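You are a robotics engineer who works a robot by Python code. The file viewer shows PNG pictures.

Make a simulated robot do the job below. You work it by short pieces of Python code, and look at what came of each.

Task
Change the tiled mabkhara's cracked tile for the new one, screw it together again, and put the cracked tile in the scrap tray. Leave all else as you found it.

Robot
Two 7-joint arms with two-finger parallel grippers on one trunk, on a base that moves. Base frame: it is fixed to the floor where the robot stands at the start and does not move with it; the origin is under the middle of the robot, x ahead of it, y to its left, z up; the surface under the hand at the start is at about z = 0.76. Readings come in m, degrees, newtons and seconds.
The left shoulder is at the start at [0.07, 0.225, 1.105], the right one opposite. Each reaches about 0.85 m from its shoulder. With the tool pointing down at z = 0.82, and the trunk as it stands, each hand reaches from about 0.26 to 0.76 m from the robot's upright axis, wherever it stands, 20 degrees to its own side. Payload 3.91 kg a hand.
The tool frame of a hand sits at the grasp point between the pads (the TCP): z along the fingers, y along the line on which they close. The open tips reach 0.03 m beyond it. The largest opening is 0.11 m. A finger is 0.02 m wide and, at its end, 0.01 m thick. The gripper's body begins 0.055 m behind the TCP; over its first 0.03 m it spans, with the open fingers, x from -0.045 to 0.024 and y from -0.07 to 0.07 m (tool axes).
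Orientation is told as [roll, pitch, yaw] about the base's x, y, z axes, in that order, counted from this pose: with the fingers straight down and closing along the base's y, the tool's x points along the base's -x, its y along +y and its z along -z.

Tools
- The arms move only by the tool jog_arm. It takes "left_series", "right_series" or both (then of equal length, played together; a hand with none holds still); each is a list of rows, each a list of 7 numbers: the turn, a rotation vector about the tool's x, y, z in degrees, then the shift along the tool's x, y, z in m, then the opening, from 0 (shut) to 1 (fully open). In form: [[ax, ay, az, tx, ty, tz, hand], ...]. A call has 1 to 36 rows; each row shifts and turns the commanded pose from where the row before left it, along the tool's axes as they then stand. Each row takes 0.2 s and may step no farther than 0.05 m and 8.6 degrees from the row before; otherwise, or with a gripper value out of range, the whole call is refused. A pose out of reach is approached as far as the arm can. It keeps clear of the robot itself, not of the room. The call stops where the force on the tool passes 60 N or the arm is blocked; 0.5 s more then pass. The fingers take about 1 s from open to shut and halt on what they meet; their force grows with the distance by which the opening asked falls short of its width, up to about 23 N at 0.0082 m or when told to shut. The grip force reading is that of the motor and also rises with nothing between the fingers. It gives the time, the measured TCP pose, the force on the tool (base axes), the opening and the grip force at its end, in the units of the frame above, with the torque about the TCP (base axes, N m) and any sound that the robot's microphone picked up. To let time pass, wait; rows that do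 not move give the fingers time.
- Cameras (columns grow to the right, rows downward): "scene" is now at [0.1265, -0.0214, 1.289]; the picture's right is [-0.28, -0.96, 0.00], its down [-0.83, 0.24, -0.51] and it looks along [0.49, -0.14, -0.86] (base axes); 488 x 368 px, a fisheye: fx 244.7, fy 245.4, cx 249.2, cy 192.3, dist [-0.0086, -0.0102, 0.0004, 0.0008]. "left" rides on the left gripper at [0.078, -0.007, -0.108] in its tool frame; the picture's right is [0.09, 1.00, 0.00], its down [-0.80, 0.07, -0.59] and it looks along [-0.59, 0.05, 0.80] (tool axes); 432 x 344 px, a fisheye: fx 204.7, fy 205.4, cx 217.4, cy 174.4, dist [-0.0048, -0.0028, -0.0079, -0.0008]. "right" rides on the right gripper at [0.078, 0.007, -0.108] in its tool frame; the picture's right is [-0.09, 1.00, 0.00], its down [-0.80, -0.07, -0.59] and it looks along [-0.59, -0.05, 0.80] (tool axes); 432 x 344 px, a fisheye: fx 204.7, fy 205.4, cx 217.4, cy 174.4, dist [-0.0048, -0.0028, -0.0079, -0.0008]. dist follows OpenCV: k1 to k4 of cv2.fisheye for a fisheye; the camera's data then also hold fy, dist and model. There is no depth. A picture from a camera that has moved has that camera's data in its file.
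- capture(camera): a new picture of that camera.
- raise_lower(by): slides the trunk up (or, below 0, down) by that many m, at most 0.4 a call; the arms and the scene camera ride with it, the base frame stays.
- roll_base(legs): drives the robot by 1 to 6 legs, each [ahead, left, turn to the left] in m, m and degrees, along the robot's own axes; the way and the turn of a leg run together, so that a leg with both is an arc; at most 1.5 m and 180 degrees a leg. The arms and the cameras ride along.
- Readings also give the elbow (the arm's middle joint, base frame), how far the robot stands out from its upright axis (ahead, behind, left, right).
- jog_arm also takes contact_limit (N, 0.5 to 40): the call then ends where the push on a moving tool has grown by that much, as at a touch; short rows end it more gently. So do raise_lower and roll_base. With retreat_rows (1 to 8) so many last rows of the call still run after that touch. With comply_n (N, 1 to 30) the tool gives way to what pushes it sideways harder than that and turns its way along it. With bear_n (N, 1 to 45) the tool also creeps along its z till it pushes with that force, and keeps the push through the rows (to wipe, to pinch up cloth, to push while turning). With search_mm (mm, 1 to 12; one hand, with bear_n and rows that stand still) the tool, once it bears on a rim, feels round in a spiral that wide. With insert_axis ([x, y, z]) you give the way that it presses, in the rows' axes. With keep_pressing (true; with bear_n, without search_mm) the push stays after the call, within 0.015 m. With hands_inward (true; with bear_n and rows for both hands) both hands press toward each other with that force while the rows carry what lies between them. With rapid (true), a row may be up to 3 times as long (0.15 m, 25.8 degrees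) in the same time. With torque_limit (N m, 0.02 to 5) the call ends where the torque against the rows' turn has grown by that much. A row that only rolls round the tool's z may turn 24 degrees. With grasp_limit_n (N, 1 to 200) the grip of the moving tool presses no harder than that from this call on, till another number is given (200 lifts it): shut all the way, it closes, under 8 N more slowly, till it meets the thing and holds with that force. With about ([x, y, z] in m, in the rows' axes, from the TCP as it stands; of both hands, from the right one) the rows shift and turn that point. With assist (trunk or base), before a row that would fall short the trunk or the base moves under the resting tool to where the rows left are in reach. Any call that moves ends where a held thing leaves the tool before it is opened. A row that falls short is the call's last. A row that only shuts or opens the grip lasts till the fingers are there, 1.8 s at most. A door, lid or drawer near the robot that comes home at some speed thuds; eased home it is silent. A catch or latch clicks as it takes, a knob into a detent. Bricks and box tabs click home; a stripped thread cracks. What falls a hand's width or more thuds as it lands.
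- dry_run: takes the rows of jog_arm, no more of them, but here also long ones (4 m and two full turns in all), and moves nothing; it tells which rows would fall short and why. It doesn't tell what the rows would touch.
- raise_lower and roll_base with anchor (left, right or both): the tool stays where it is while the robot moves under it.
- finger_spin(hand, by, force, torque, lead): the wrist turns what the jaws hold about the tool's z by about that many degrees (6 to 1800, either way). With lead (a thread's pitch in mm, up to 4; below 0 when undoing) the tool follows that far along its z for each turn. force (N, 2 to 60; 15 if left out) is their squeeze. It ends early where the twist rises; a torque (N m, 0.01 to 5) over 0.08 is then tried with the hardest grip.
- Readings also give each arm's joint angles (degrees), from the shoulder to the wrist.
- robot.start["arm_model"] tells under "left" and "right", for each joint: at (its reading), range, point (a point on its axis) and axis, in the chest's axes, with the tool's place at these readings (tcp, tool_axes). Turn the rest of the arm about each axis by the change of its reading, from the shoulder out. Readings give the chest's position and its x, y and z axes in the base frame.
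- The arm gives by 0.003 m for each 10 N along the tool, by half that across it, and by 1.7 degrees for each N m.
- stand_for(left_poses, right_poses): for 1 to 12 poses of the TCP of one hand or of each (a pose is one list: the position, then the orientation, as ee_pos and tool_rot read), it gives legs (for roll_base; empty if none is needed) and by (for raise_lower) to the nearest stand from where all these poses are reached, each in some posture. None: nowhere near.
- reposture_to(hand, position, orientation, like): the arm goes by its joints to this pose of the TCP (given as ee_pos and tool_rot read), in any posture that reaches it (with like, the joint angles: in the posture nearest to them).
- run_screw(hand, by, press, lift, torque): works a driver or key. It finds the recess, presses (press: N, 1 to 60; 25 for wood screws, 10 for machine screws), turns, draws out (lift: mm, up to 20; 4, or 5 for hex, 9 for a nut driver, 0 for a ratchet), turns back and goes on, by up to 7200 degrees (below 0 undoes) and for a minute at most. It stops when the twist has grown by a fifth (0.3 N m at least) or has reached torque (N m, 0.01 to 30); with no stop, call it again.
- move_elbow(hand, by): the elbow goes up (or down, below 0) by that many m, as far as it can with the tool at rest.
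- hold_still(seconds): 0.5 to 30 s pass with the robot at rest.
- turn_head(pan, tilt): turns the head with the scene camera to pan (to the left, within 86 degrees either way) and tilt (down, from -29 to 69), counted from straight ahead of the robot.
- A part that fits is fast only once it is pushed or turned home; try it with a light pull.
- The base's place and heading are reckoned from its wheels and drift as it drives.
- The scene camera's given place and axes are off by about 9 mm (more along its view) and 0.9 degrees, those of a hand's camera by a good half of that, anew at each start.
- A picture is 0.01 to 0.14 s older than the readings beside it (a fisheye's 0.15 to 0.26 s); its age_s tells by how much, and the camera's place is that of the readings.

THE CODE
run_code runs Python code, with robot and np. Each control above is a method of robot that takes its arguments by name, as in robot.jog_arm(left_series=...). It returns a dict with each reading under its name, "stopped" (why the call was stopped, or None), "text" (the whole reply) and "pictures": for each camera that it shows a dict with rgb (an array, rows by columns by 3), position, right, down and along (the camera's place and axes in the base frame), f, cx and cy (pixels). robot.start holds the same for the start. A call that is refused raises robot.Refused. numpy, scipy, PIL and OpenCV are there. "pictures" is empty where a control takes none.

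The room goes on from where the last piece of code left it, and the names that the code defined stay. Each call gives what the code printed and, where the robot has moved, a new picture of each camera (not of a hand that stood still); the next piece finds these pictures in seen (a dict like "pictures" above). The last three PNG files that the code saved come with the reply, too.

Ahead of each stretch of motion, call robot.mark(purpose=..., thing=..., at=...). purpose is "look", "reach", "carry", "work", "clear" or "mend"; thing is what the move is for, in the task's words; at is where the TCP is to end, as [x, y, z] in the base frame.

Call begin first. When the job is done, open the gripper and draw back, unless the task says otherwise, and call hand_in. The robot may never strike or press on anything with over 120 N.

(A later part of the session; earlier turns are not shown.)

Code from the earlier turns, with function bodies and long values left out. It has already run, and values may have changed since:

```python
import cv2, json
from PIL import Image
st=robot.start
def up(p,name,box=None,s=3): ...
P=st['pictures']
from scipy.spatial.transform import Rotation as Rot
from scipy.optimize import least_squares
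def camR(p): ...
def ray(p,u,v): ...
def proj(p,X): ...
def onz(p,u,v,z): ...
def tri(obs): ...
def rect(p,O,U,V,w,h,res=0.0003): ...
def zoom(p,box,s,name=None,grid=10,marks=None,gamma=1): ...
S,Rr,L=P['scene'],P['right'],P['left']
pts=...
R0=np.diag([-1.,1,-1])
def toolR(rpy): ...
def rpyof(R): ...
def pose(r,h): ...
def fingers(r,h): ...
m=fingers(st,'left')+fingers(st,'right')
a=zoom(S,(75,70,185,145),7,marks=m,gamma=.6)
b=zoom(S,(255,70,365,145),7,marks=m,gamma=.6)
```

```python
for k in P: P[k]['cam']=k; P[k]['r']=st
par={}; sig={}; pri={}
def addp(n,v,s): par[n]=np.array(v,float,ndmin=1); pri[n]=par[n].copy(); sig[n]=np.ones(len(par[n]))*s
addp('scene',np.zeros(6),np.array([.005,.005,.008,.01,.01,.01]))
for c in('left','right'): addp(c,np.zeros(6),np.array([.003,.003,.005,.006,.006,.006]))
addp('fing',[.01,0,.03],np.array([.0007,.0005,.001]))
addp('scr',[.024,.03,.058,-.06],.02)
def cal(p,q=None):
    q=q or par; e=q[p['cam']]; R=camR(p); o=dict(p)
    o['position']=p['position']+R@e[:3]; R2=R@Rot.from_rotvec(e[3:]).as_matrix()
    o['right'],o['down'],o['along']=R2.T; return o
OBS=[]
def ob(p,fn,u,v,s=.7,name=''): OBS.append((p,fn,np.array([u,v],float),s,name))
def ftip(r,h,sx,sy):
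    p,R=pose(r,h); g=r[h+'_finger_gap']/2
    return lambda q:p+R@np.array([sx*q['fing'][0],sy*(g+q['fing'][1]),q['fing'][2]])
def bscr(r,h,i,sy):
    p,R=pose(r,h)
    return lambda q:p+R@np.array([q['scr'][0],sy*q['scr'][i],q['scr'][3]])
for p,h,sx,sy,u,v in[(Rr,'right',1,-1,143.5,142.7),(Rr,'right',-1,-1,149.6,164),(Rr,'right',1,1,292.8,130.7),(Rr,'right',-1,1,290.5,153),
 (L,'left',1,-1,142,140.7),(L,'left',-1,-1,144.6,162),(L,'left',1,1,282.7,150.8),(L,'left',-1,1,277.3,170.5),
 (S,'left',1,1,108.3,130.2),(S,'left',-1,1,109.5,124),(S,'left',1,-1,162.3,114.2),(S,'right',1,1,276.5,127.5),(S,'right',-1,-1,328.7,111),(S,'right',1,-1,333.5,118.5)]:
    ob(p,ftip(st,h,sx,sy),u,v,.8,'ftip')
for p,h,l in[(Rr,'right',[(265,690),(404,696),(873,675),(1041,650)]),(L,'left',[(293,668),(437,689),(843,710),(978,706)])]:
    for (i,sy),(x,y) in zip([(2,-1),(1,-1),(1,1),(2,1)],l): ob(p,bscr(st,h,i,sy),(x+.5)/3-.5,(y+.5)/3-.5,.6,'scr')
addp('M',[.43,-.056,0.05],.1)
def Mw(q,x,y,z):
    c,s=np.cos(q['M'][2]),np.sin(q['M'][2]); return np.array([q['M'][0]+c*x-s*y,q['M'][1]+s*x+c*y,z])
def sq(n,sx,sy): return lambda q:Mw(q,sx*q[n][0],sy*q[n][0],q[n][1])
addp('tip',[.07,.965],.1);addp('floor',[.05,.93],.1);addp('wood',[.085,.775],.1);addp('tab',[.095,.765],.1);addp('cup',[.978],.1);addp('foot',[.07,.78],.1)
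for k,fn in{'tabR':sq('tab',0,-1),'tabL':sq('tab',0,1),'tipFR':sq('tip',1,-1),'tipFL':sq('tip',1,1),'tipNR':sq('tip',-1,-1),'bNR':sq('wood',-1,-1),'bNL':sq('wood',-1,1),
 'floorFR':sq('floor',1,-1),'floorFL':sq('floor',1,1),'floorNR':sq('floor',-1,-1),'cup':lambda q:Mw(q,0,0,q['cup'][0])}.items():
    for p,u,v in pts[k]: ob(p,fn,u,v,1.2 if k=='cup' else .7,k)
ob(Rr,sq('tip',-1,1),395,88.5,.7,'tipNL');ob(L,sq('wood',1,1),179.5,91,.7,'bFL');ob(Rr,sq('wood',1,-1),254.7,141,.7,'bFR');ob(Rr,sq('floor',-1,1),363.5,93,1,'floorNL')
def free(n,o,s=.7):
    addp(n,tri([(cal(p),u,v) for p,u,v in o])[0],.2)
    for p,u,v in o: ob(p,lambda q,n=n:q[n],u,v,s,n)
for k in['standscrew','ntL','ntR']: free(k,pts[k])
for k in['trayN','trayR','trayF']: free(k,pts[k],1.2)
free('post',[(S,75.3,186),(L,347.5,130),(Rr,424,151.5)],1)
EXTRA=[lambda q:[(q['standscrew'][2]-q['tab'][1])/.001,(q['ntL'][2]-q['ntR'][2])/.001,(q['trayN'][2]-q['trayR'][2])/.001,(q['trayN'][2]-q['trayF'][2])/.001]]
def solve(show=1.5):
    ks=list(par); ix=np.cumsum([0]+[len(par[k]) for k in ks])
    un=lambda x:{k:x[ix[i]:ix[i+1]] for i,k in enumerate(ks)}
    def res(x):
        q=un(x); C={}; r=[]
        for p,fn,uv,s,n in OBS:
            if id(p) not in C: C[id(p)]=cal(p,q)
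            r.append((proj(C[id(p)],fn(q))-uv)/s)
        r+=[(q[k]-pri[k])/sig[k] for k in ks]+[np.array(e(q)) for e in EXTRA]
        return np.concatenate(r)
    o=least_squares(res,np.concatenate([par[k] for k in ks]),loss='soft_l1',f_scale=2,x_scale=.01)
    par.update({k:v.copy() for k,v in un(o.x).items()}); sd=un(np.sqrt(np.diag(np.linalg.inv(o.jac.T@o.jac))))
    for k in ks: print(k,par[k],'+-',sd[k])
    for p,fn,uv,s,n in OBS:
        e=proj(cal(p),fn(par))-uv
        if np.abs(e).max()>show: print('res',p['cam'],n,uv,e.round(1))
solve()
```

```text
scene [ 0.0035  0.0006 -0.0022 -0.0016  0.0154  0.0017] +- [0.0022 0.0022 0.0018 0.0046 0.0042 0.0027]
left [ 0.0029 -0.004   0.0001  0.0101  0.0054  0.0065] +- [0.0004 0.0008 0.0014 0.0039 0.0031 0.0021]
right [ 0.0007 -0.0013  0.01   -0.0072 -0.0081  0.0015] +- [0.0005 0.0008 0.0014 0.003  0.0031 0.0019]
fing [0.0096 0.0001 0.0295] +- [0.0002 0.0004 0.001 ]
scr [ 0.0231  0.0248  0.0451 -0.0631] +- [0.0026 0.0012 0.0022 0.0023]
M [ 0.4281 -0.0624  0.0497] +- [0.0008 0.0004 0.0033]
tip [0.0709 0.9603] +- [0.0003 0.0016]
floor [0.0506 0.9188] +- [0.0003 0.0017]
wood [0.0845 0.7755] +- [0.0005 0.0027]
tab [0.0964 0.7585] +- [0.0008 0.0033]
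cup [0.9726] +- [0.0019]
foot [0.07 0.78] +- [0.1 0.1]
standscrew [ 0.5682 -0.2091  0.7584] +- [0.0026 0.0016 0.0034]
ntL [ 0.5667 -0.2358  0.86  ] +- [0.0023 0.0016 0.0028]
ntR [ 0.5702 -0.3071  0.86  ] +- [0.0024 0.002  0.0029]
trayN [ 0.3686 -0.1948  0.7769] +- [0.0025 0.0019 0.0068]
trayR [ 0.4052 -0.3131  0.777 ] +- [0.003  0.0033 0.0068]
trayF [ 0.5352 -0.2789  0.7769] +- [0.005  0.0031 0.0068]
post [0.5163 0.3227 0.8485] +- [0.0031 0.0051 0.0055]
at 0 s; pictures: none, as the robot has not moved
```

```python
Sc,Rc,Lc=cal(S),cal(Rr),cal(L)
def circ(r,z,c=(0,0)): return np.array([Mw(par,c[0]+r*np.cos(t),c[1]+r*np.sin(t),z) for t in np.linspace(0,2*np.pi,25)])
def sqr(h,z): return np.array([Mw(par,h*a,h*b,z) for a,b in[(1,1),(1,-1),(-1,-1),(-1,1),(1,1)]])
m=[circ(.0235,.9726),circ(.0235,.948),circ(.009,.919),sqr(.0506,.9188),sqr(.067,.944),sqr(.0845,.7755),sqr(.05,.80)]
zoom(Sc,(170,105,290,245),8,'a.png',marks=m)
zoom(Rc,(240,45,405,205),7,'b.png',marks=m)
zoom(Lc,(20,0,200,150),7,'c.png',marks=m)
def toM(X):
    c,s=np.cos(par['M'][2]),np.sin(par['M'][2]); d=X[:2]-par['M'][:2]; return np.array([c*d[0]+s*d[1],-s*d[0]+c*d[1],X[2]])
def onMx(p,u,v,x):
    a=toM(p['position']);b=toM(p['position']+ray(p,u,v))-a; return a+b*(x-a[0])/b[0]
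def onMy(p,u,v,y):
    a=toM(p['position']);b=toM(p['position']+ray(p,u,v))-a; return a+b*(y-a[1])/b[1]
for x in(-.04,-.045,-.05): print(x,[onMx(Sc,u,v,x) for u,v in[(230,190),(216.5,206),(245.5,199),(214,186),(246,178)]],onMy(Lc,141,47,-x),onMy(Lc,152,27,-x),onMy(Lc,152.5,66,-x))
```

```text
-0.04 [array([-0.04  , -0.0021,  0.8523]), array([-0.04  ,  0.0329,  0.8014]), array([-0.04  , -0.0364,  0.7936]), array([-0.04  ,  0.0292,  0.8842]), array([-0.04  , -0.0375,  0.88  ])] [-0.0012  0.04    0.8418] [-0.0358  0.04    0.7855] [0.034  0.04   0.7872]
-0.045 [array([-0.045 , -0.001 ,  0.8606]), array([-0.045 ,  0.0333,  0.8108]), array([-0.045 , -0.0347,  0.8031]), array([-0.045 ,  0.0297,  0.892 ]), array([-0.045 , -0.0358,  0.8878])] [-0.0011  0.045   0.8559] [-0.034   0.045   0.8023] [0.0325 0.045  0.8039]
-0.05 [array([-0.05 ,  0.   ,  0.869]), array([-0.05  ,  0.0337,  0.8201]), array([-0.05  , -0.033 ,  0.8126]), array([-0.05  ,  0.0301,  0.8997]), array([-0.05  , -0.0341,  0.8957])] [-0.0009  0.05    0.87  ] [-0.0321  0.05    0.8191] [0.031  0.05   0.8206]
at 0 s; pictures: a.png, b.png, c.png
```

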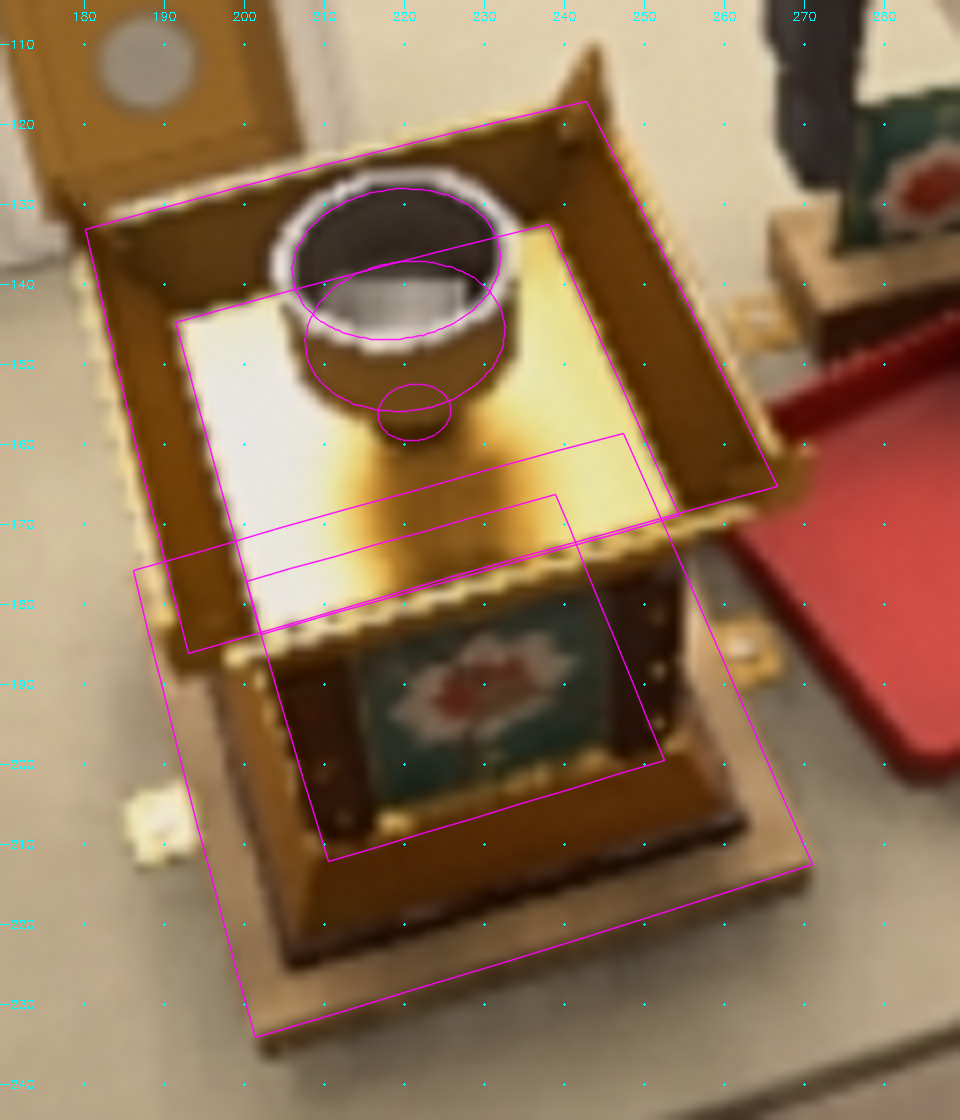

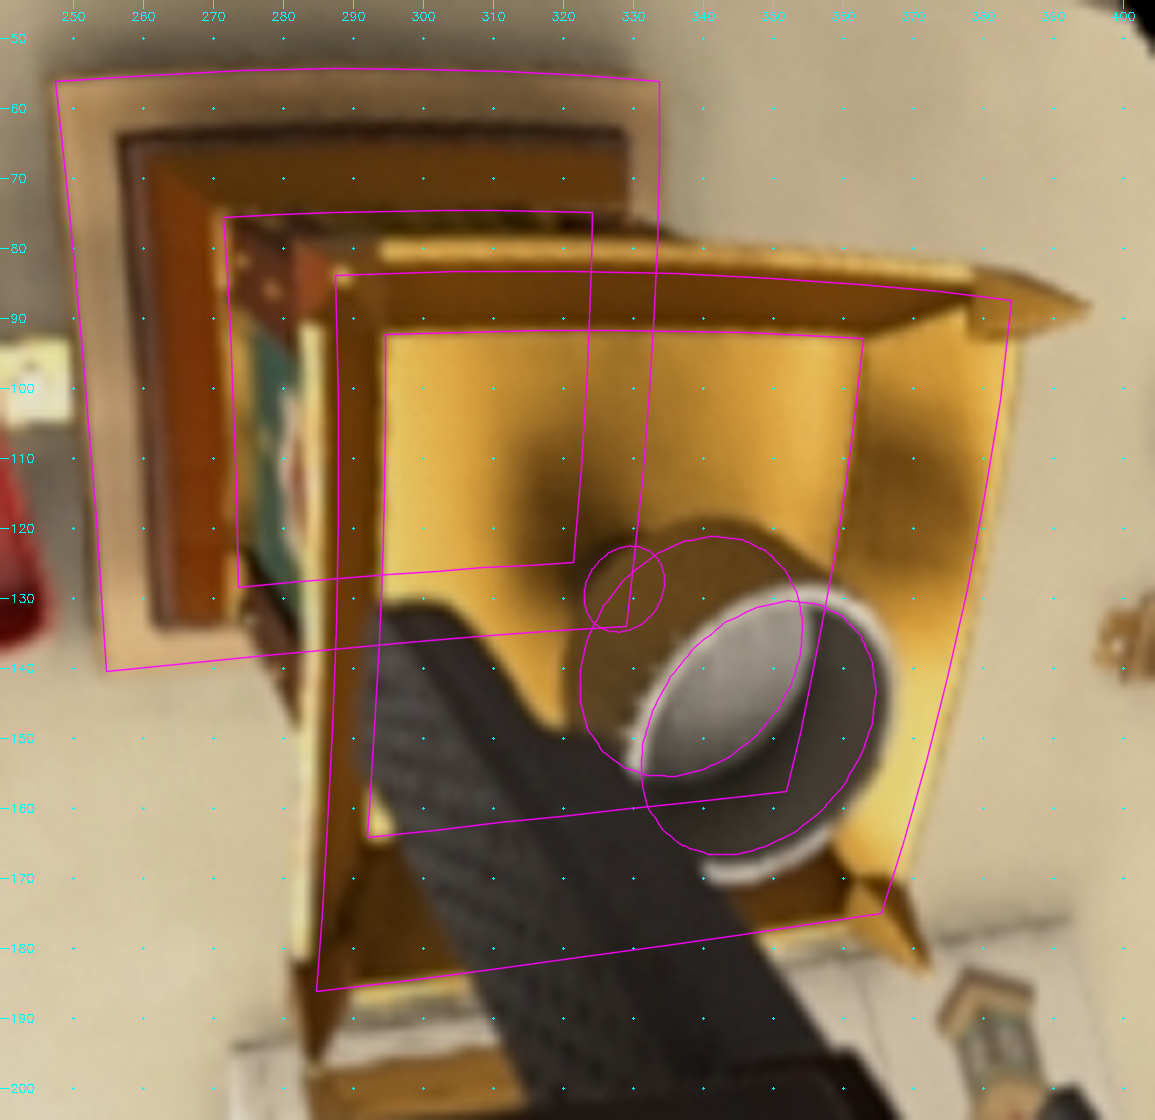

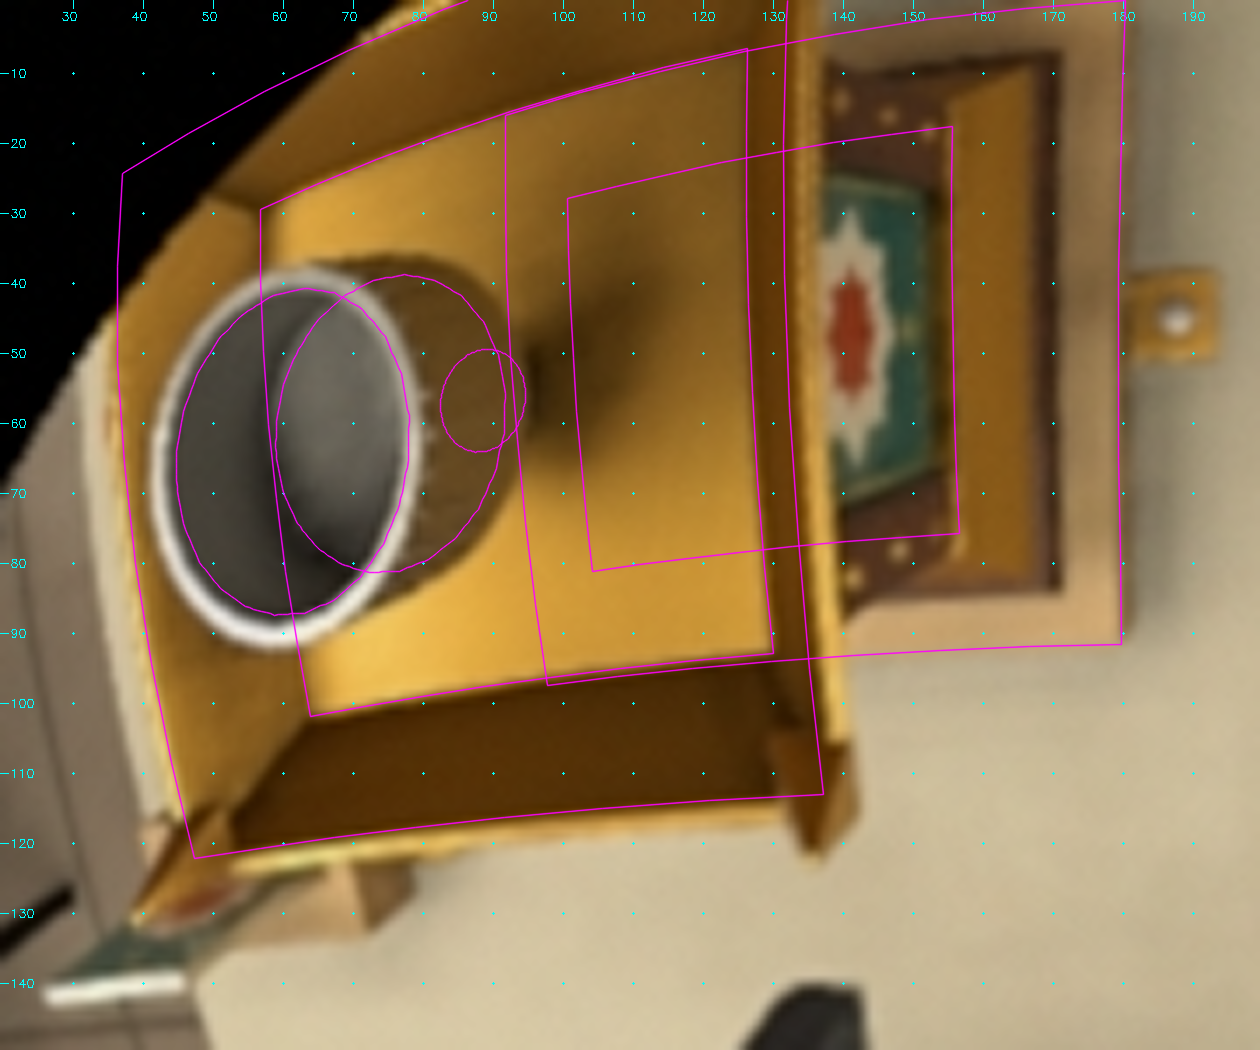

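```python
addp('rim',[.069,.944],.1)
LINES=[]
def obline(p,fa,fb,u,v,s=.6,name=''):
    def e(q):
        c=cal(p,q); d=ray(c,u,v); n=np.cross(fa(q)-c['position'],fb(q)-c['position']); return [d@n/np.linalg.norm(n)*p['f']/s]
    EXTRA.append(e); LINES.append((name,e))
obline(S,sq('rim',-1,1),sq('rim',-1,-1),230,178.3);obline(S,sq('rim',1,1),sq('rim',1,-1),210,125);obline(L,sq('rim',-1,1),sq('rim',1,1),135,50);obline(L,sq('rim',1,1),sq('rim',1,-1),90,119.2)
obline(Rr,sq('rim',-1,-1),sq('rim',1,-1),284.3,130);obline(Rr,sq('rim',-1,-1),sq('rim',-1,1),330,80.3);obline(S,sq('rim',1,-1),sq('rim',-1,-1),256,141.5);obline(S,sq('rim',1,1),sq('rim',-1,1),185,160)
solve(); print([np.round(e(par),1) for n,e in LINES])
last=st
def path(p0,Ra,g0,wps,step=.035,ang=7.5,n=None,ease=True):
    # wps: list of (pos,R,opening); returns rows along a rounded polyline
    Ps=[p0]+[np.array(w[0],float) for w in wps]; Rs=[Ra]+[w[1] for w in wps]; Gs=[g0]+[w[2] for w in wps]
    Ls=[max(np.linalg.norm(Ps[i+1]-Ps[i])/step,np.degrees(Rot.from_matrix(Rs[i].T@Rs[i+1]).magnitude())/ang,1e-3) for i in range(len(wps))]
    c=np.r_[0,np.cumsum(Ls)]
    if n is None: n=max(1,int(np.ceil(c[-1]))+(1 if ease else 0))
    w=np.ones(n)
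    if ease and n>3: w[0]=w[-1]=.5
    ss=np.cumsum(w)/w.sum()*c[-1]; rows=[];p,R=p0,Ra
    for s in ss:
        i=min(np.searchsorted(c,s-1e-9)-1,len(Ls)-1);i=max(i,0);t=(s-c[i])/Ls[i]
        q=Ps[i]+t*(Ps[i+1]-Ps[i]); Q=Rs[i]@Rot.from_rotvec(t*Rot.from_matrix(Rs[i].T@Rs[i+1]).as_rotvec()).as_matrix()
        rows.append([*np.degrees(Rot.from_matrix(R.T@Q).as_rotvec()),*(R.T@(q-p)),float(np.clip(Gs[i]+t*(Gs[i+1]-Gs[i]),0,1))]);p,R=q,Q
    return [[float(x) for x in r] for r in rows]
G={'left':1.,'right':1.}
def rows_for(h,wps,**k): return path(*pose(last,h),G[h],wps,**k)
def show(r,hs=('left','right')):
    print('t',r['t'],'stopped',r['stopped'])
    for h in hs: print(h,r[h+'_ee_pos'],r[h+'_tool_rot'],'F',r[h+'_force'],'T',r[h+'_torque'],'gap',r[h+'_finger_gap'],r[h+'_finger_force'],'J',r[h+'_joint angles'])
    for k in r:
        if k not in st and not k.startswith(('left_j','right_j')): print('  ',k,r[k])
def both(left=None,right=None,**k):
    a={}
    n=max([len(rows_for(h,w,**k)) for h,w in(('left',left),('right',right)) if w])
    k=dict(k,n=n)
    if left: a['left_series']=rows_for('left',left,**k)
    if right: a['right_series']=rows_for('right',right,**k)
    return a
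def jog(a,**k):
    global last
    last=robot.jog_arm(**a,**k)
    for h in G:
        if h+'_series' in a: G[h]=a[h+'_series'][-1][6]
    show(last,[h for h in G if h+'_series' in a]); return last
def snap(c):
    p=robot.capture(camera=c); r=p; p=p['pictures'][c]; p['cam']=c; p['r']=last; return p
for yaw in(-30,-60,-90):
    a=both(left=[([.428,-.0624,1.025],toolR([0,0,yaw]),.68),([.428,-.0624,.975],toolR([0,0,yaw]),.68)],right=[([.39,-.33,1.045],toolR([0,0,0]),.25)])
    print(robot.dry_run(**a)['text'])
```

```text
scene [ 0.0034  0.0002 -0.0022 -0.0022  0.0157  0.0018] +- [0.0021 0.0021 0.0017 0.0045 0.0041 0.0027]
left [ 0.003  -0.0041  0.0003  0.01    0.0048  0.007 ] +- [0.0004 0.0008 0.0014 0.0038 0.003  0.0021]
right [ 0.0007 -0.0014  0.0102 -0.0073 -0.0083  0.0015] +- [0.0005 0.0007 0.0014 0.003  0.0031 0.0019]
fing [0.0096 0.0001 0.0295] +- [0.0002 0.0004 0.001 ]
scr [ 0.0232  0.0247  0.045  -0.063 ] +- [0.0026 0.0012 0.0022 0.0023]
M [ 0.4282 -0.0626  0.0498] +- [0.0008 0.0004 0.0032]
tip [0.0709 0.9601] +- [0.0003 0.0016]
floor [0.0505 0.9186] +- [0.0003 0.0017]
wood [0.0845 0.7754] +- [0.0005 0.0027]
tab [0.0965 0.7584] +- [0.0008 0.0033]
cup [0.9723] +- [0.0019]
foot [0.07 0.78] +- [0.1 0.1]
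standscrew [ 0.5682 -0.2092  0.7584] +- [0.0025 0.0016 0.0034]
ntL [ 0.5666 -0.2358  0.86  ] +- [0.0022 0.0016 0.0028]
ntR [ 0.57   -0.3071  0.86  ] +- [0.0024 0.002  0.0028]
trayN [ 0.3686 -0.1948  0.777 ] +- [0.0025 0.0019 0.0068]
trayR [ 0.4052 -0.3131  0.777 ] +- [0.003  0.0033 0.0068]
trayF [ 0.5352 -0.279   0.777 ] +- [0.005  0.0031 0.0068]
post [0.5166 0.3227 0.8483] +- [0.0031 0.0051 0.0055]
rim [0.0701 0.942 ] +- [0.0004 0.0017]
[array([0.7]), array([0.3]), array([0.8]), array([-0.8]), array([0.2]), array([-0.]), array([0.5]), array([-0.3])]
right hand would fall short: row 7, 8 (row 7: joint 1, 3, 5 at its end (1 is at the shoulder); short by 0.018 m and 0.0 degrees; another posture of the arm reaches the last pose; with assist the robot looks for a place from which the rows are in reach)
right hand would fall short: row 9, 10, 11 (row 9: joint 1, 3, 5 at its end (1 is at the shoulder); short by 0.008 m and 0.0 degrees; another posture of the arm reaches the last pose; with assist the robot looks for a place from which the rows are in reach)
right hand would fall short: row 12, 13, 14, 15 (row 12: joint 1, 3, 5 at its end (1 is at the shoulder); short by 0.004 m and 0.0 degrees; another posture of the arm reaches the last pose; with assist the robot looks for a place from which the rows are in reach)
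at 0 s; pictures: scene
```

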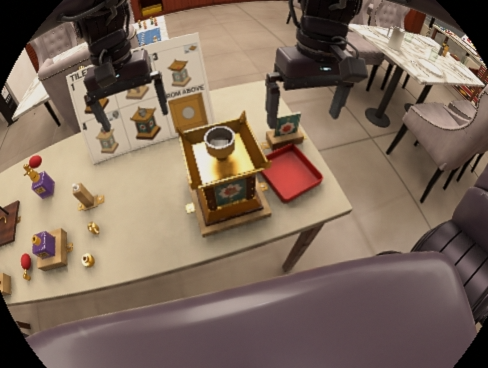

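```python
AM=st['arm_model']
def fk(h,q,chest=None,full=False):
    m=AM[h]; R=np.eye(3); t=np.zeros(3); pts_=[]
    for i in range(7):
        a=np.array(m['axis'][i]);a/=np.linalg.norm(a);p=np.array(m['point'][i]); pts_.append(R@p+t)
        Q=Rot.from_rotvec(a*np.radians(q[i]-m['at'][i])).as_matrix(); t=t+R@(p-Q@p); R=R@Q
    C=np.array(st['chest axes']).T; c=np.array(st['chest position'] if chest is None else chest)
    o=c+C@(R@np.array(m['tcp'])+t), C@R@np.array(m['tool_axes']).T
    return (*o,[c+C@x for x in pts_]) if full else o
def ik(h,p,R,dz=0,q0=None):
    rg=np.array(AM[h]['range']);mid=rg.mean(1);hw=(rg[:,1]-rg[:,0])/2;ch=np.array(st['chest position'])+[0,0,dz]
    def f(q):
        a,B=fk(h,q,ch); return np.r_[(a-p)*1000,np.degrees(Rot.from_matrix(R.T@B).as_rotvec())*3,((q-mid)/hw)**5]
    o=least_squares(f,np.clip(q0 if q0 is not None else AM[h]['at'],rg[:,0]+1,rg[:,1]-1),bounds=(rg[:,0],rg[:,1]),max_nfev=80)
    return o.x.round(0),round(np.linalg.norm(o.fun[:6]),1),round(np.min(hw-np.abs(o.x-mid)))
print(fk('left',st['left_joint angles'])[0])
yawM=np.degrees(par['M'][2])
tests=[('left',[.428,-.062,1.03],[0,0,-45]),('left',[.428,-.062,.975],[0,0,-45]),('left',[.35,.12,.82],[0,0,-45]),('left',[.425,.016,.953],[-40,0,yawM]),('left',[.425,.016,1.01],[-40,0,yawM]),('left',[.425,.22,1.01],[-40,0,yawM]),
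('right',[.39,-.33,1.045],[0,0,0]),('right',[.383,-.065,1.05],[0,0,93]),('right',[.383,-.065,.92],[0,0,93]),('right',[.568,-.271,.87],[0,0,93]),('right',[.45,-.24,.81],[0,0,93])]
for dz in(0,.1,.2):
    print(dz)
    for h,p,r in tests: print('  ',h,p,r,*ik(h,np.array(p),toolR(r),dz))
```

```text
[0.4992 0.0873 1.0316]
0
   left [0.428, -0.062, 1.03] [0, 0, -45] [ 140.   -2. -114.   89.  -65.   51.  136.] 0.0 19
   left [0.428, -0.062, 0.975] [0, 0, -45] [ 132.   -1. -113.   92.  -65.   41.  138.] 0.0 19
   left [0.35, 0.12, 0.82] [0, 0, -45] [ 113.   35. -119.  128.  -66.    6.  135.] 0.0 16
   left [0.425, 0.016, 0.953] [-40, 0, np.float64(2.850609385837681)] [ 82.  47. -70. 117. -66.  13. 167.] 0.0 5
   left [0.425, 0.016, 1.01] [-40, 0, np.float64(2.850609385837681)] [ 91.  46. -69. 116. -69.  20. 172.] 0.0 0
   left [0.425, 0.22, 1.01] [-40, 0, np.float64(2.850609385837681)] [ 126.   76. -108.  114.  -69.   43.  145.] 0.0 15
   right [0.39, -0.33, 1.045] [0, 0, 0] [ 167.   52. -147.  116.  -84.   39.  134.] 18.3 0
   right [0.383, -0.065, 1.05] [0, 0, 93] [ 149.   22. -116.  113.  -68.   49.   85.] 0.0 16
   right [0.383, -0.065, 0.92] [0, 0, 93] [ 130.   23. -117.  120.  -63.   27.   91.] 0.0 21
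   right [0.568, -0.271, 0.87] [0, 0, 93] [ 115.   34. -128.   78.  -71.   25.   38.] 0.0 13
   right [0.45, -0.24, 0.81] [0, 0, 93] [ 111.   49. -123.  109.  -70.    8.   54.] 0.0 14
0.1
   left [0.428, -0.062, 1.03] [0, 0, -45] [ 126.   -1. -113.   93.  -64.   34.  139.] 0.0 20
   left [0.428, -0.062, 0.975] [0, 0, -45] [ 117.   -1. -114.   92.  -65.   26.  139.] 0.0 19
   left [0.35, 0.12, 0.82] [0, 0, -45] [  92.   34. -117.  118.  -66.  -11.  126.] 0.0 18
   left [0.425, 0.016, 0.953] [-40, 0, np.float64(2.850609385837681)] [ 65.  46. -69. 114. -63.   2. 154.] 0.0 18
   left [0.425, 0.016, 1.01] [-40, 0, np.float64(2.850609385837681)] [ 75.  47. -70. 117. -65.   8. 162.] 0.0 10
   left [0.425, 0.22, 1.01] [-40, 0, np.float64(2.850609385837681)] [ 98.  79. -95. 115. -63.  32. 138.] 0.0 21
   right [0.39, -0.33, 1.045] [0, 0, 0] [ 153.   64. -143.  120.  -84.   23.  135.] 0.0 0
   right [0.383, -0.065, 1.05] [0, 0, 93] [ 135.   23. -116.  119.  -64.   33.   91.] 0.0 20
   right [0.383, -0.065, 0.92] [0, 0, 93] [ 113.   22. -118.  117.  -63.   10.   89.] 0.0 21
   right [0.568, -0.271, 0.87] [0, 0, 93] [  99.   36. -120.   73.  -68.   14.   35.] 0.0 16
   right [0.45, -0.24, 0.81] [0, 0, 93] [  89.   48. -114.  100.  -66.   -5.   48.] 0.0 18
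0.2
   left [0.428, -0.062, 1.03] [0, 0, -45] [ 110.   -1. -114.   91.  -65.   19.  137.] 0.0 19
   left [0.428, -0.062, 0.975] [0, 0, -45] [ 100.   -2. -115.   87.  -66.   12.  134.] 0.0 18
   left [0.35, 0.12, 0.82] [0, 0, -45] [  69.   34. -109.  104.  -63.  -24.  111.] 0.0 21
   left [0.425, 0.016, 0.953] [-40, 0, np.float64(2.850609385837681)] [ 56.  45. -76. 106. -52.  -3. 142.] 0.0 30
   left [0.425, 0.016, 1.01] [-40, 0, np.float64(2.850609385837681)] [ 60.  46. -71. 112. -59.  -1. 149.] 0.0 23
   left [0.425, 0.22, 1.01] [-40, 0, np.float64(2.850609385837681)] [ 69.  76. -82. 110. -56.  23. 129.] 0.0 28
   right [0.39, -0.33, 1.045] [0, 0, 0] [ 126.   71. -131.  119.  -79.    7.  135.] 0.0 5
   right [0.383, -0.065, 1.05] [0, 0, 93] [ 118.   22. -118.  118.  -63.   15.   90.] 0.0 21
   right [0.383, -0.065, 0.92] [0, 0, 93] [  93.   22. -117.  108.  -64.   -5.   81.] 0.0 20
   right [0.568, -0.271, 0.87] [0, 0, 93] [  81.   32. -110.   61.  -64.    5.   28.] 0.0 20
   right [0.45, -0.24, 0.81] [0, 0, 93] [  68.   44. -102.   86.  -61.  -14.   36.] 0.0 23
at 0 s; pictures: none, as the robot has not moved
```

```python
robot.mark(purpose='reach',thing='cup that screws the mabkhara together',at=[.428,-.0626,.977])
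last=robot.raise_lower(by=.12,anchor='both'); show(last)
a=both(left=[([.455,-.01,1.03],toolR([0,0,-30]),.8),([.4282,-.0626,1.02],toolR([0,0,-45]),.68)],right=[([.44,-.31,1.01],toolR([0,0,25]),.25)],step=.03)
d=robot.dry_run(**a)['text'];print(d)
if 'fall short' not in d or 'no row' in d.lower(): jog(a)
```

```text
t 2.5 stopped None
left [0.5033, 0.0871, 1.0304] [0.1, 0.2, 0.0] F [0.3, 1.2, 0.3] T [0.01, -0.03, 0.02] gap 0.1101 0.2 J [119.2, 20.6, -117.0, 93.5, -72.5, 26.1, 160.5]
right [0.3933, -0.205, 1.0449] [0.1, 0.2, -0.1] F [-0.5, 0.3, 0.3] T [0.0, -0.01, 0.02] gap 0.1102 0.0 J [138.5, 47.2, -128.9, 126.1, -71.3, 24.7, 162.0]
every row is in reach
t 5.2 stopped None
left [0.427, -0.0628, 1.02] [-0.1, -0.1, -45.0] F [-0.3, -0.2, -0.1] T [-0.01, -0.06, 0.0] gap 0.075 0.1 J [119.4, 0.6, -111.0, 94.0, -67.0, 27.6, 138.8]
right [0.4393, -0.3097, 1.0122] [-0.2, 0.1, 25.0] F [-0.3, 0.1, -0.4] T [0.01, 0.03, 0.04] gap 0.0278 0.0 J [137.3, 56.2, -139.3, 113.4, -73.5, 18.9, 114.0]
   left joints allow a turn about the tool's z of [180.0, -40.0]
   right joints allow a turn about the tool's z of [60.0, -280.0]
at 5 s; pictures: scene, right, left
```

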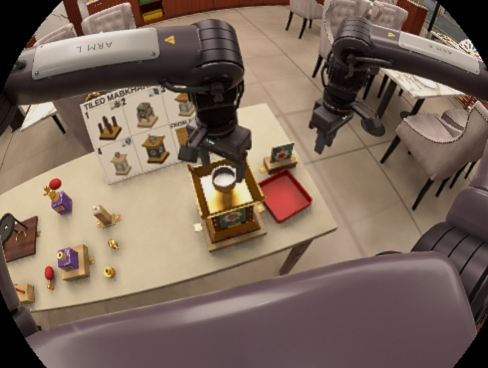

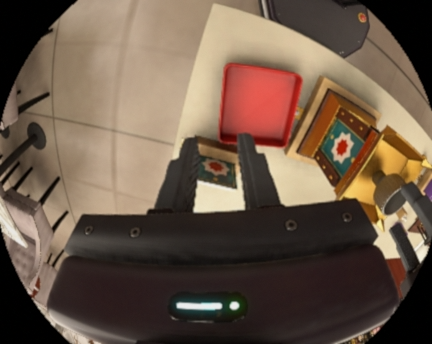

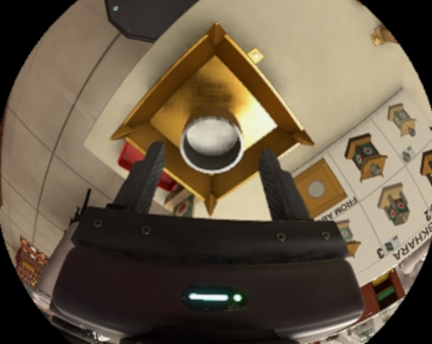

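```python
def snaps(cs=('scene','left','right')): return [snap(c) for c in cs]
S1,L1,R1=snaps()
m=[circ(.027,.9723),circ(.011,.919),sqr(.0505,.9186),sqr(.0701,.942),sqr(.0845,.7754)]+[sq('tip',a,b)(par) for a in(-1,1) for b in(-1,1)]+[sq('tab',0,1)(par),sq('tab',0,-1)(par),par['ntL'],par['ntR'],par['standscrew'],par['post']]
zoom(cal(L1),(100,10,325,225),6,'a.png',marks=m+fingers(last,'left'))
zoom(cal(R1),(180,55,432,240),6,'b.png',marks=m+fingers(last,'right'))
zoom(cal(S1),(75,75,320,260),6,'c.png',marks=m)
```

```text
at 5 s; pictures: a.png, b.png, c.png
```

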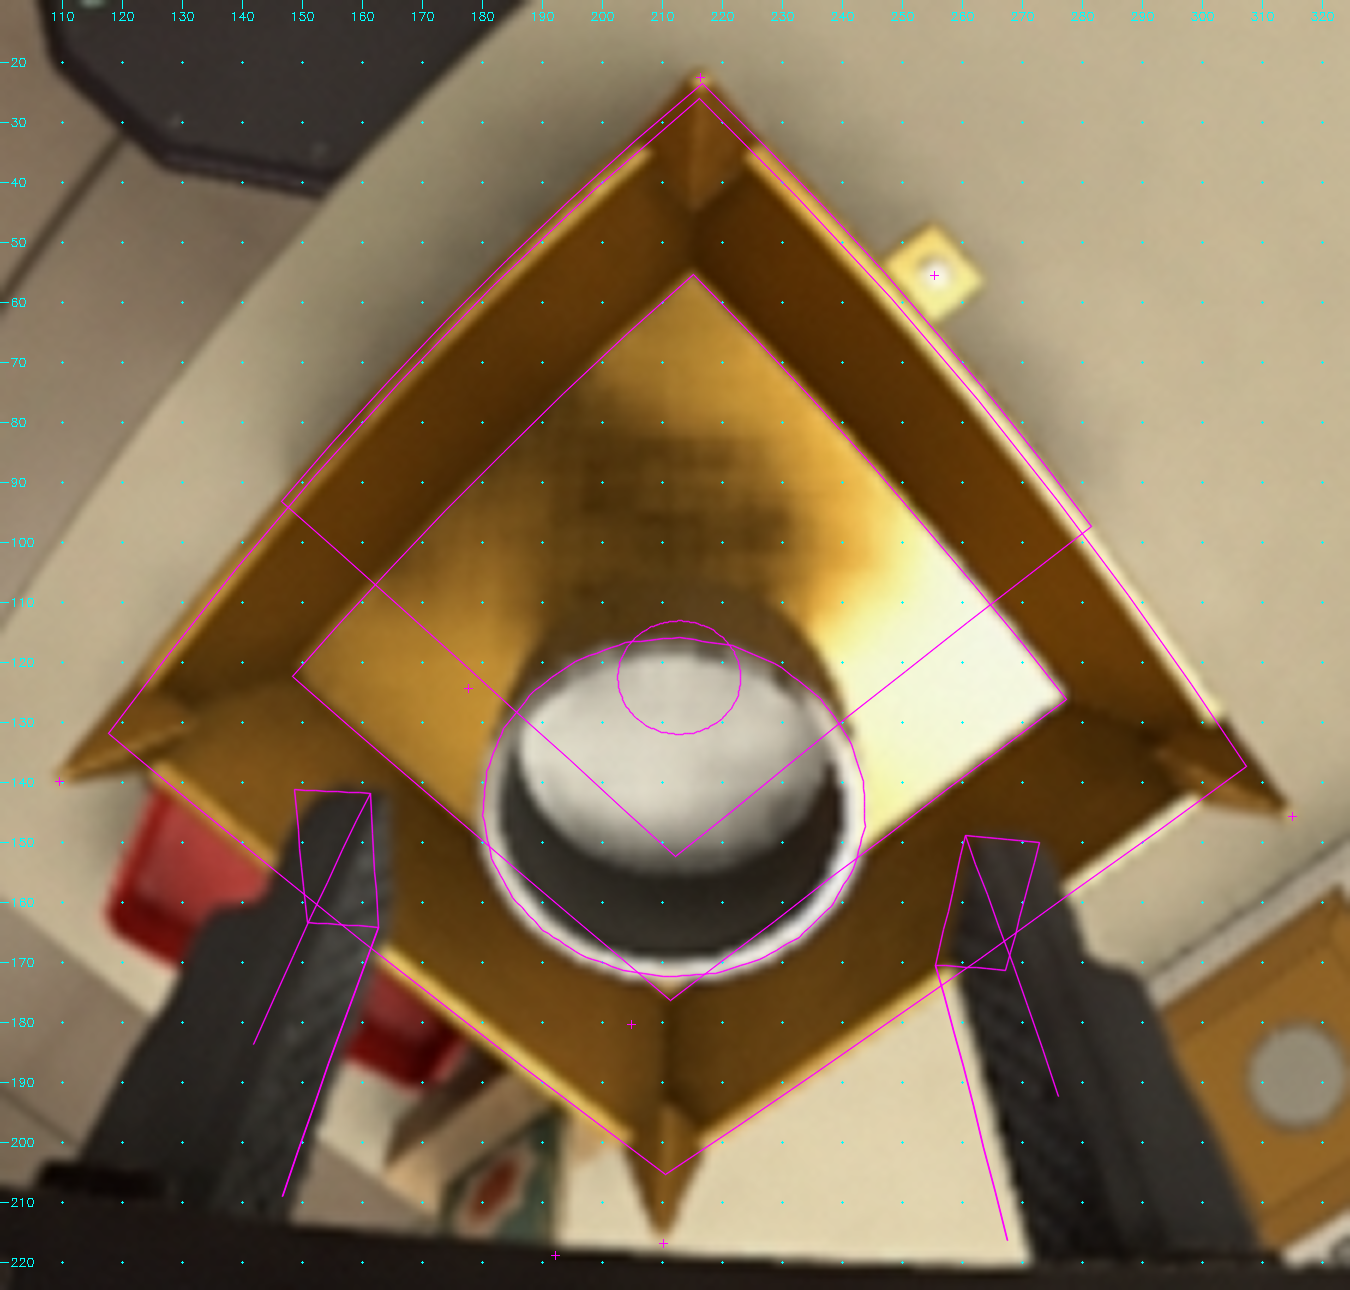

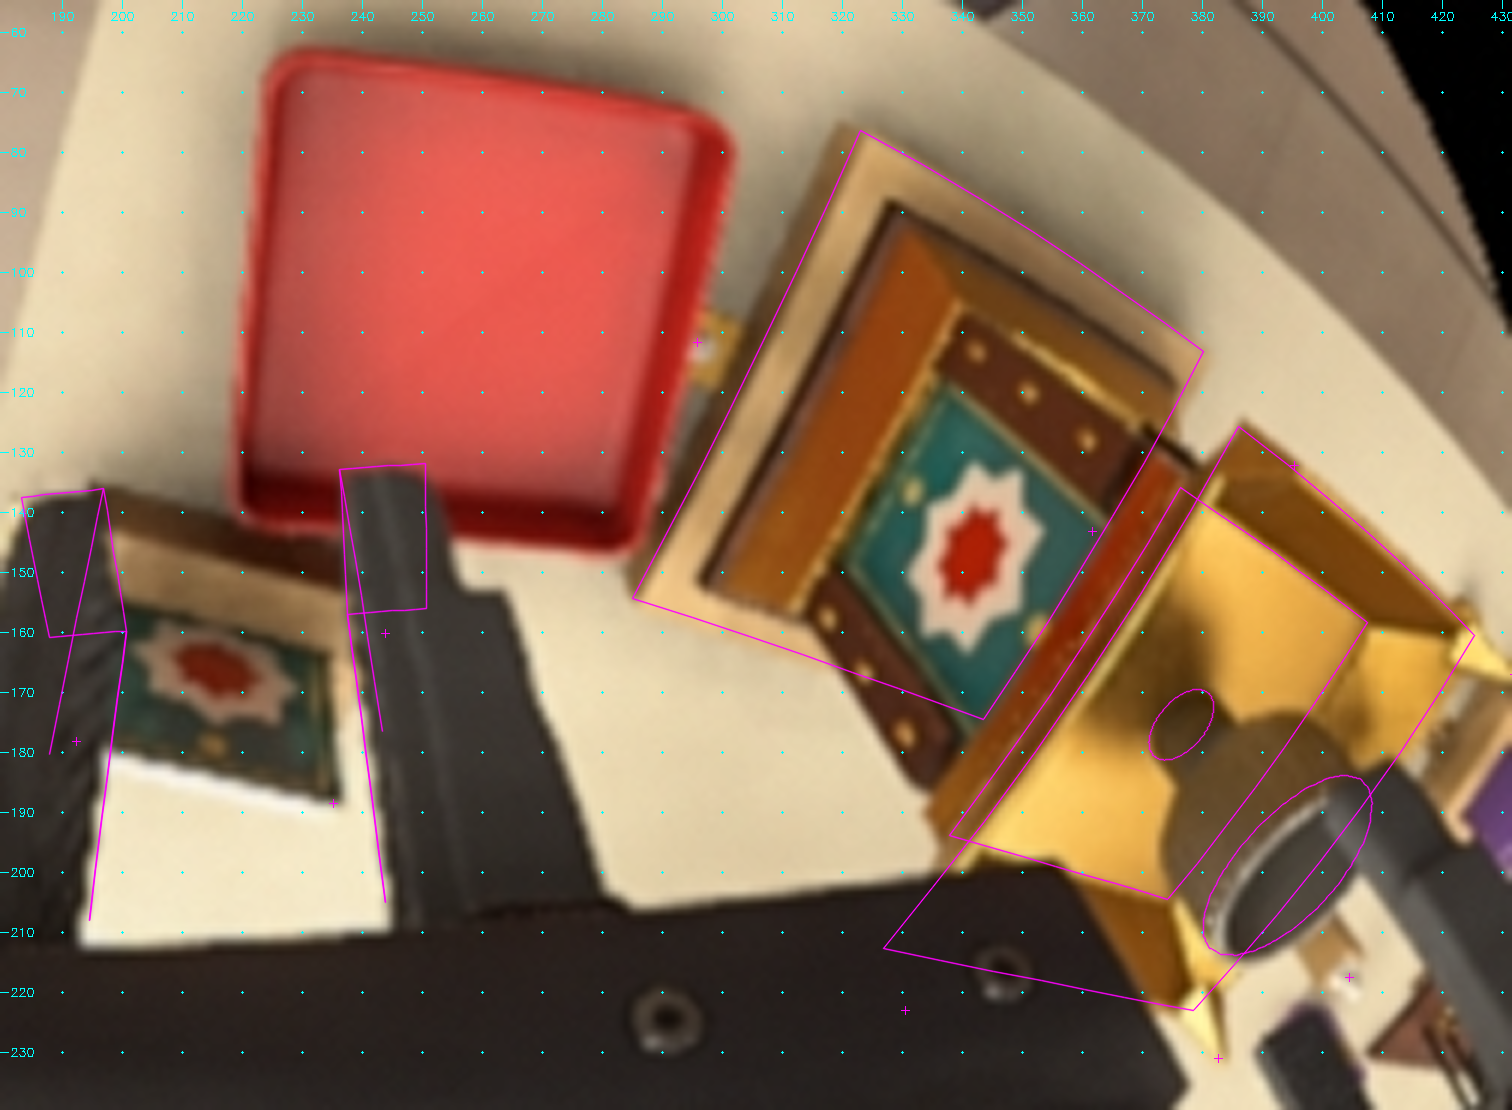

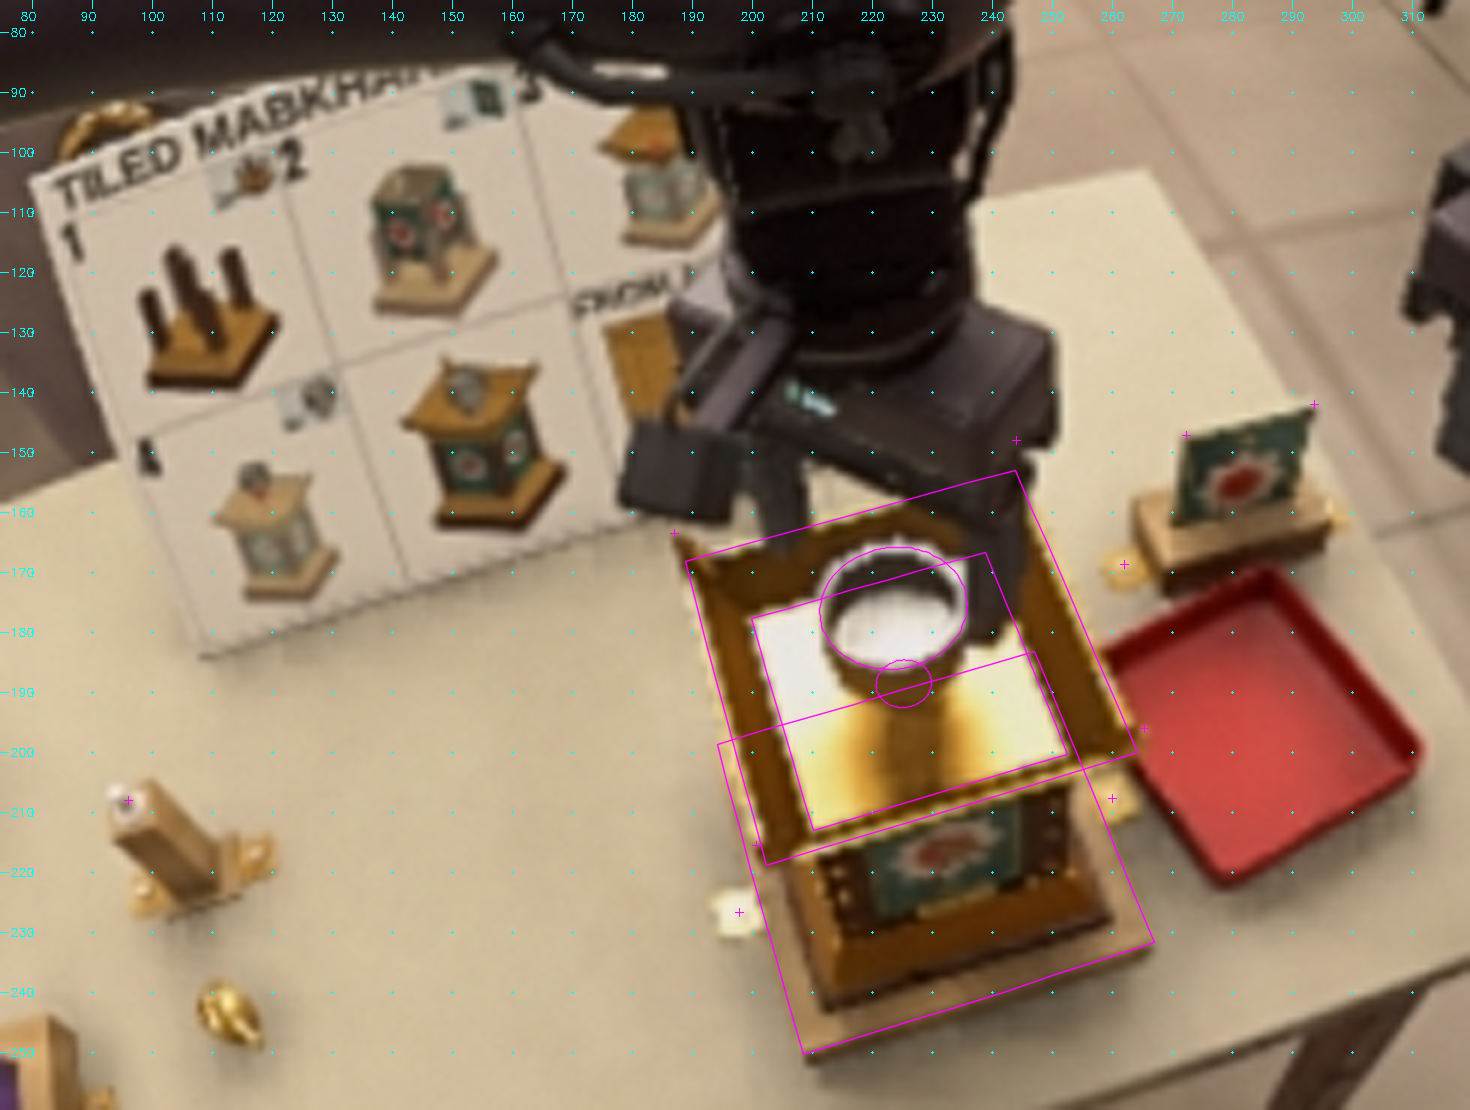

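```python
for fn,u,v,n in[(sq('tip',-1,1),216.5,22,'t'),(sq('tip',-1,-1),109.7,139.3,'t'),(sq('tip',1,1),314.3,145.3,'t'),(sq('tip',1,-1),210,216.3,'t'),(sq('floor',-1,1),215,55.2,'f'),(sq('floor',1,1),277.3,126,'f'),(sq('tab',0,1),255.3,55.5,'tab'),(lambda q:Mw(q,0,0,q['cup'][0]),211.7,145.3,'cup')]: ob(L1,fn,u,v,.7,n)
for fn,u,v,n in[(sq('wood',-1,-1),323,76.7,'w'),(sq('wood',1,-1),285.3,154.5,'w'),(sq('wood',-1,1),381,113.5,'w'),(sq('tab',0,-1),296.5,112.3,'tab'),(sq('tip',1,1),383.5,231,'t'),(lambda q:q['ntL'],236.5,189,'ntL'),(lambda q:q['post'],404,218.5,'post')]: ob(R1,fn,u,v,.8,n)
for fn,u,v,n in[(sq('wood',-1,-1),267,231.7,'w'),(sq('wood',-1,1),208.7,250.3,'w'),(sq('tab',0,1),197.5,226.7,'tab'),(sq('floor',1,1),200,177.8,'f'),(sq('tip',1,1),187,163.5,'t'),(lambda q:q['post'],95.5,208,'post'),(lambda q:q['standscrew'],262,169,'ss')]: ob(S1,fn,u,v,.8,n)
solve()
cx,cy=par['M'][:2]
a=both(left=[([cx,cy,.975],toolR([0,0,-110]),.6)])
print(robot.dry_run(**a)['text'])
jog(a)
```

```text
scene [ 0.003   0.0008 -0.0021 -0.001   0.0162  0.0026] +- [0.0019 0.0018 0.0016 0.0034 0.0035 0.0025]
left [ 0.003  -0.004   0.0001  0.01    0.0043  0.008 ] +- [0.0003 0.0008 0.0011 0.003  0.0024 0.0016]
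right [ 0.0009 -0.0011  0.0101 -0.0055 -0.0087  0.0013] +- [0.0004 0.0007 0.0011 0.0024 0.0022 0.0017]
fing [0.0096 0.0001 0.0295] +- [0.0002 0.0003 0.001 ]
scr [ 0.0221  0.0252  0.0458 -0.0624] +- [0.0022 0.001  0.0018 0.002 ]
M [ 0.4279 -0.0625  0.0485] +- [0.0005 0.0003 0.0025]
tip [0.0708 0.9602] +- [0.0002 0.0013]
floor [0.0505 0.9189] +- [0.0003 0.0015]
wood [0.0845 0.7761] +- [0.0004 0.0019]
tab [0.0963 0.7598] +- [0.0007 0.0024]
cup [0.972] +- [0.0015]
foot [0.07 0.78] +- [0.1 0.1]
standscrew [ 0.5666 -0.209   0.7598] +- [0.002  0.0014 0.0025]
ntL [ 0.5651 -0.2347  0.8615] +- [0.0015 0.001  0.002 ]
ntR [ 0.5687 -0.3063  0.8613] +- [0.0019 0.0016 0.0021]
trayN [ 0.3681 -0.1947  0.7778] +- [0.0024 0.0019 0.0065]
trayR [ 0.4046 -0.3127  0.7779] +- [0.0029 0.0032 0.0065]
trayF [ 0.5342 -0.2787  0.7778] +- [0.0048 0.003  0.0066]
post [0.5175 0.3236 0.8479] +- [0.0023 0.0036 0.0039]
rim [0.0701 0.9422] +- [0.0004 0.0016]
every row is in reach
t 7.7 stopped None
left [0.429, -0.0615, 0.9757] [0.0, 0.5, -110.0] F [0.5, 0.1, 0.6] T [-0.02, -0.01, 0.05] gap 0.0661 0.1 J [123.6, -5.0, -123.9, 95.7, -50.4, 29.6, 81.1]
   left joints allow a turn about the tool's z of [90.0, -100.0]
at 8 s; pictures: scene, left
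```

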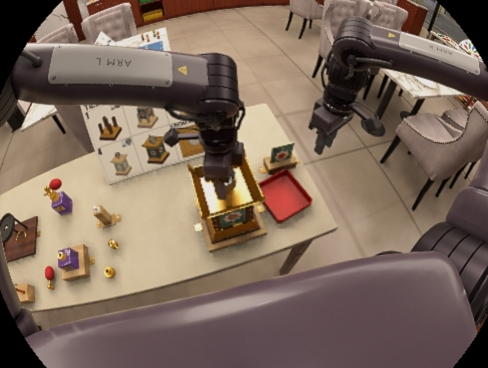

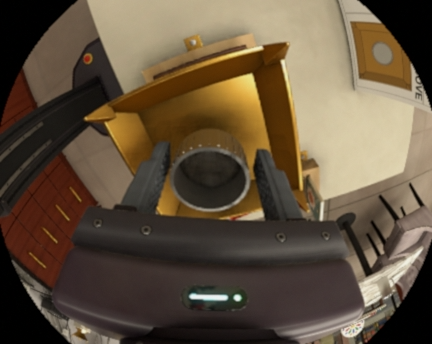

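```python
L2=snap('left')
m=[circ(.027,.972),sqr(.0505,.9189)]+[sq('tip',a,b)(par) for a in(-1,1) for b in(-1,1)]+[sq('tab',0,1)(par)]
zoom(cal(L2),(80,25,320,230),6,'a.png',marks=m+fingers(last,'left'),gamma=.8)
print(last['text'])
```

```text
t: 7.7
left_ee_pos: [0.429, -0.0615, 0.9757]
left_tool_rot: [0.0, 0.5, -110.0]
left_force: [0.5, 0.1, 0.6]
left_torque: [-0.02, -0.01, 0.05]
left_finger_gap: 0.0661
left_finger_force: 0.1
left_joint angles: [123.6, -5.0, -123.9, 95.7, -50.4, 29.6, 81.1]
left_elbow: [0.3238, 0.1815, 1.3777]
right_ee_pos: [0.4395, -0.3098, 1.0119]
right_tool_rot: [-0.2, 0.1, 25.0]
right_force: [-0.3, 0.6, 0.7]
right_torque: [-0.01, 0.01, 0.02]
right_finger_gap: 0.0278
right_finger_force: 0.2
right_joint angles: [137.2, 56.1, -139.4, 113.3, -73.4, 18.8, 114.0]
right_elbow: [0.205, -0.4676, 1.3465]
left joints allow a turn about the tool's z of: [90.0, -100.0]
trunk travel left (down, up): [-0.72, 0.22]
robot x, y, heading: [-0.004, -0.0003, 0.3]
stands out: [0.491, 0.265, 0.284, 0.55]
chest position: [0.0049, -0.0033, 1.2263]
chest axes: [[1.0, 0.0, -0.004], [0.0, 1.0, 0.0019], [0.004, -0.0019, 1.0]]
head pan, tilt: [-16.0, 59.0]
at 8 s; pictures: a.png
```

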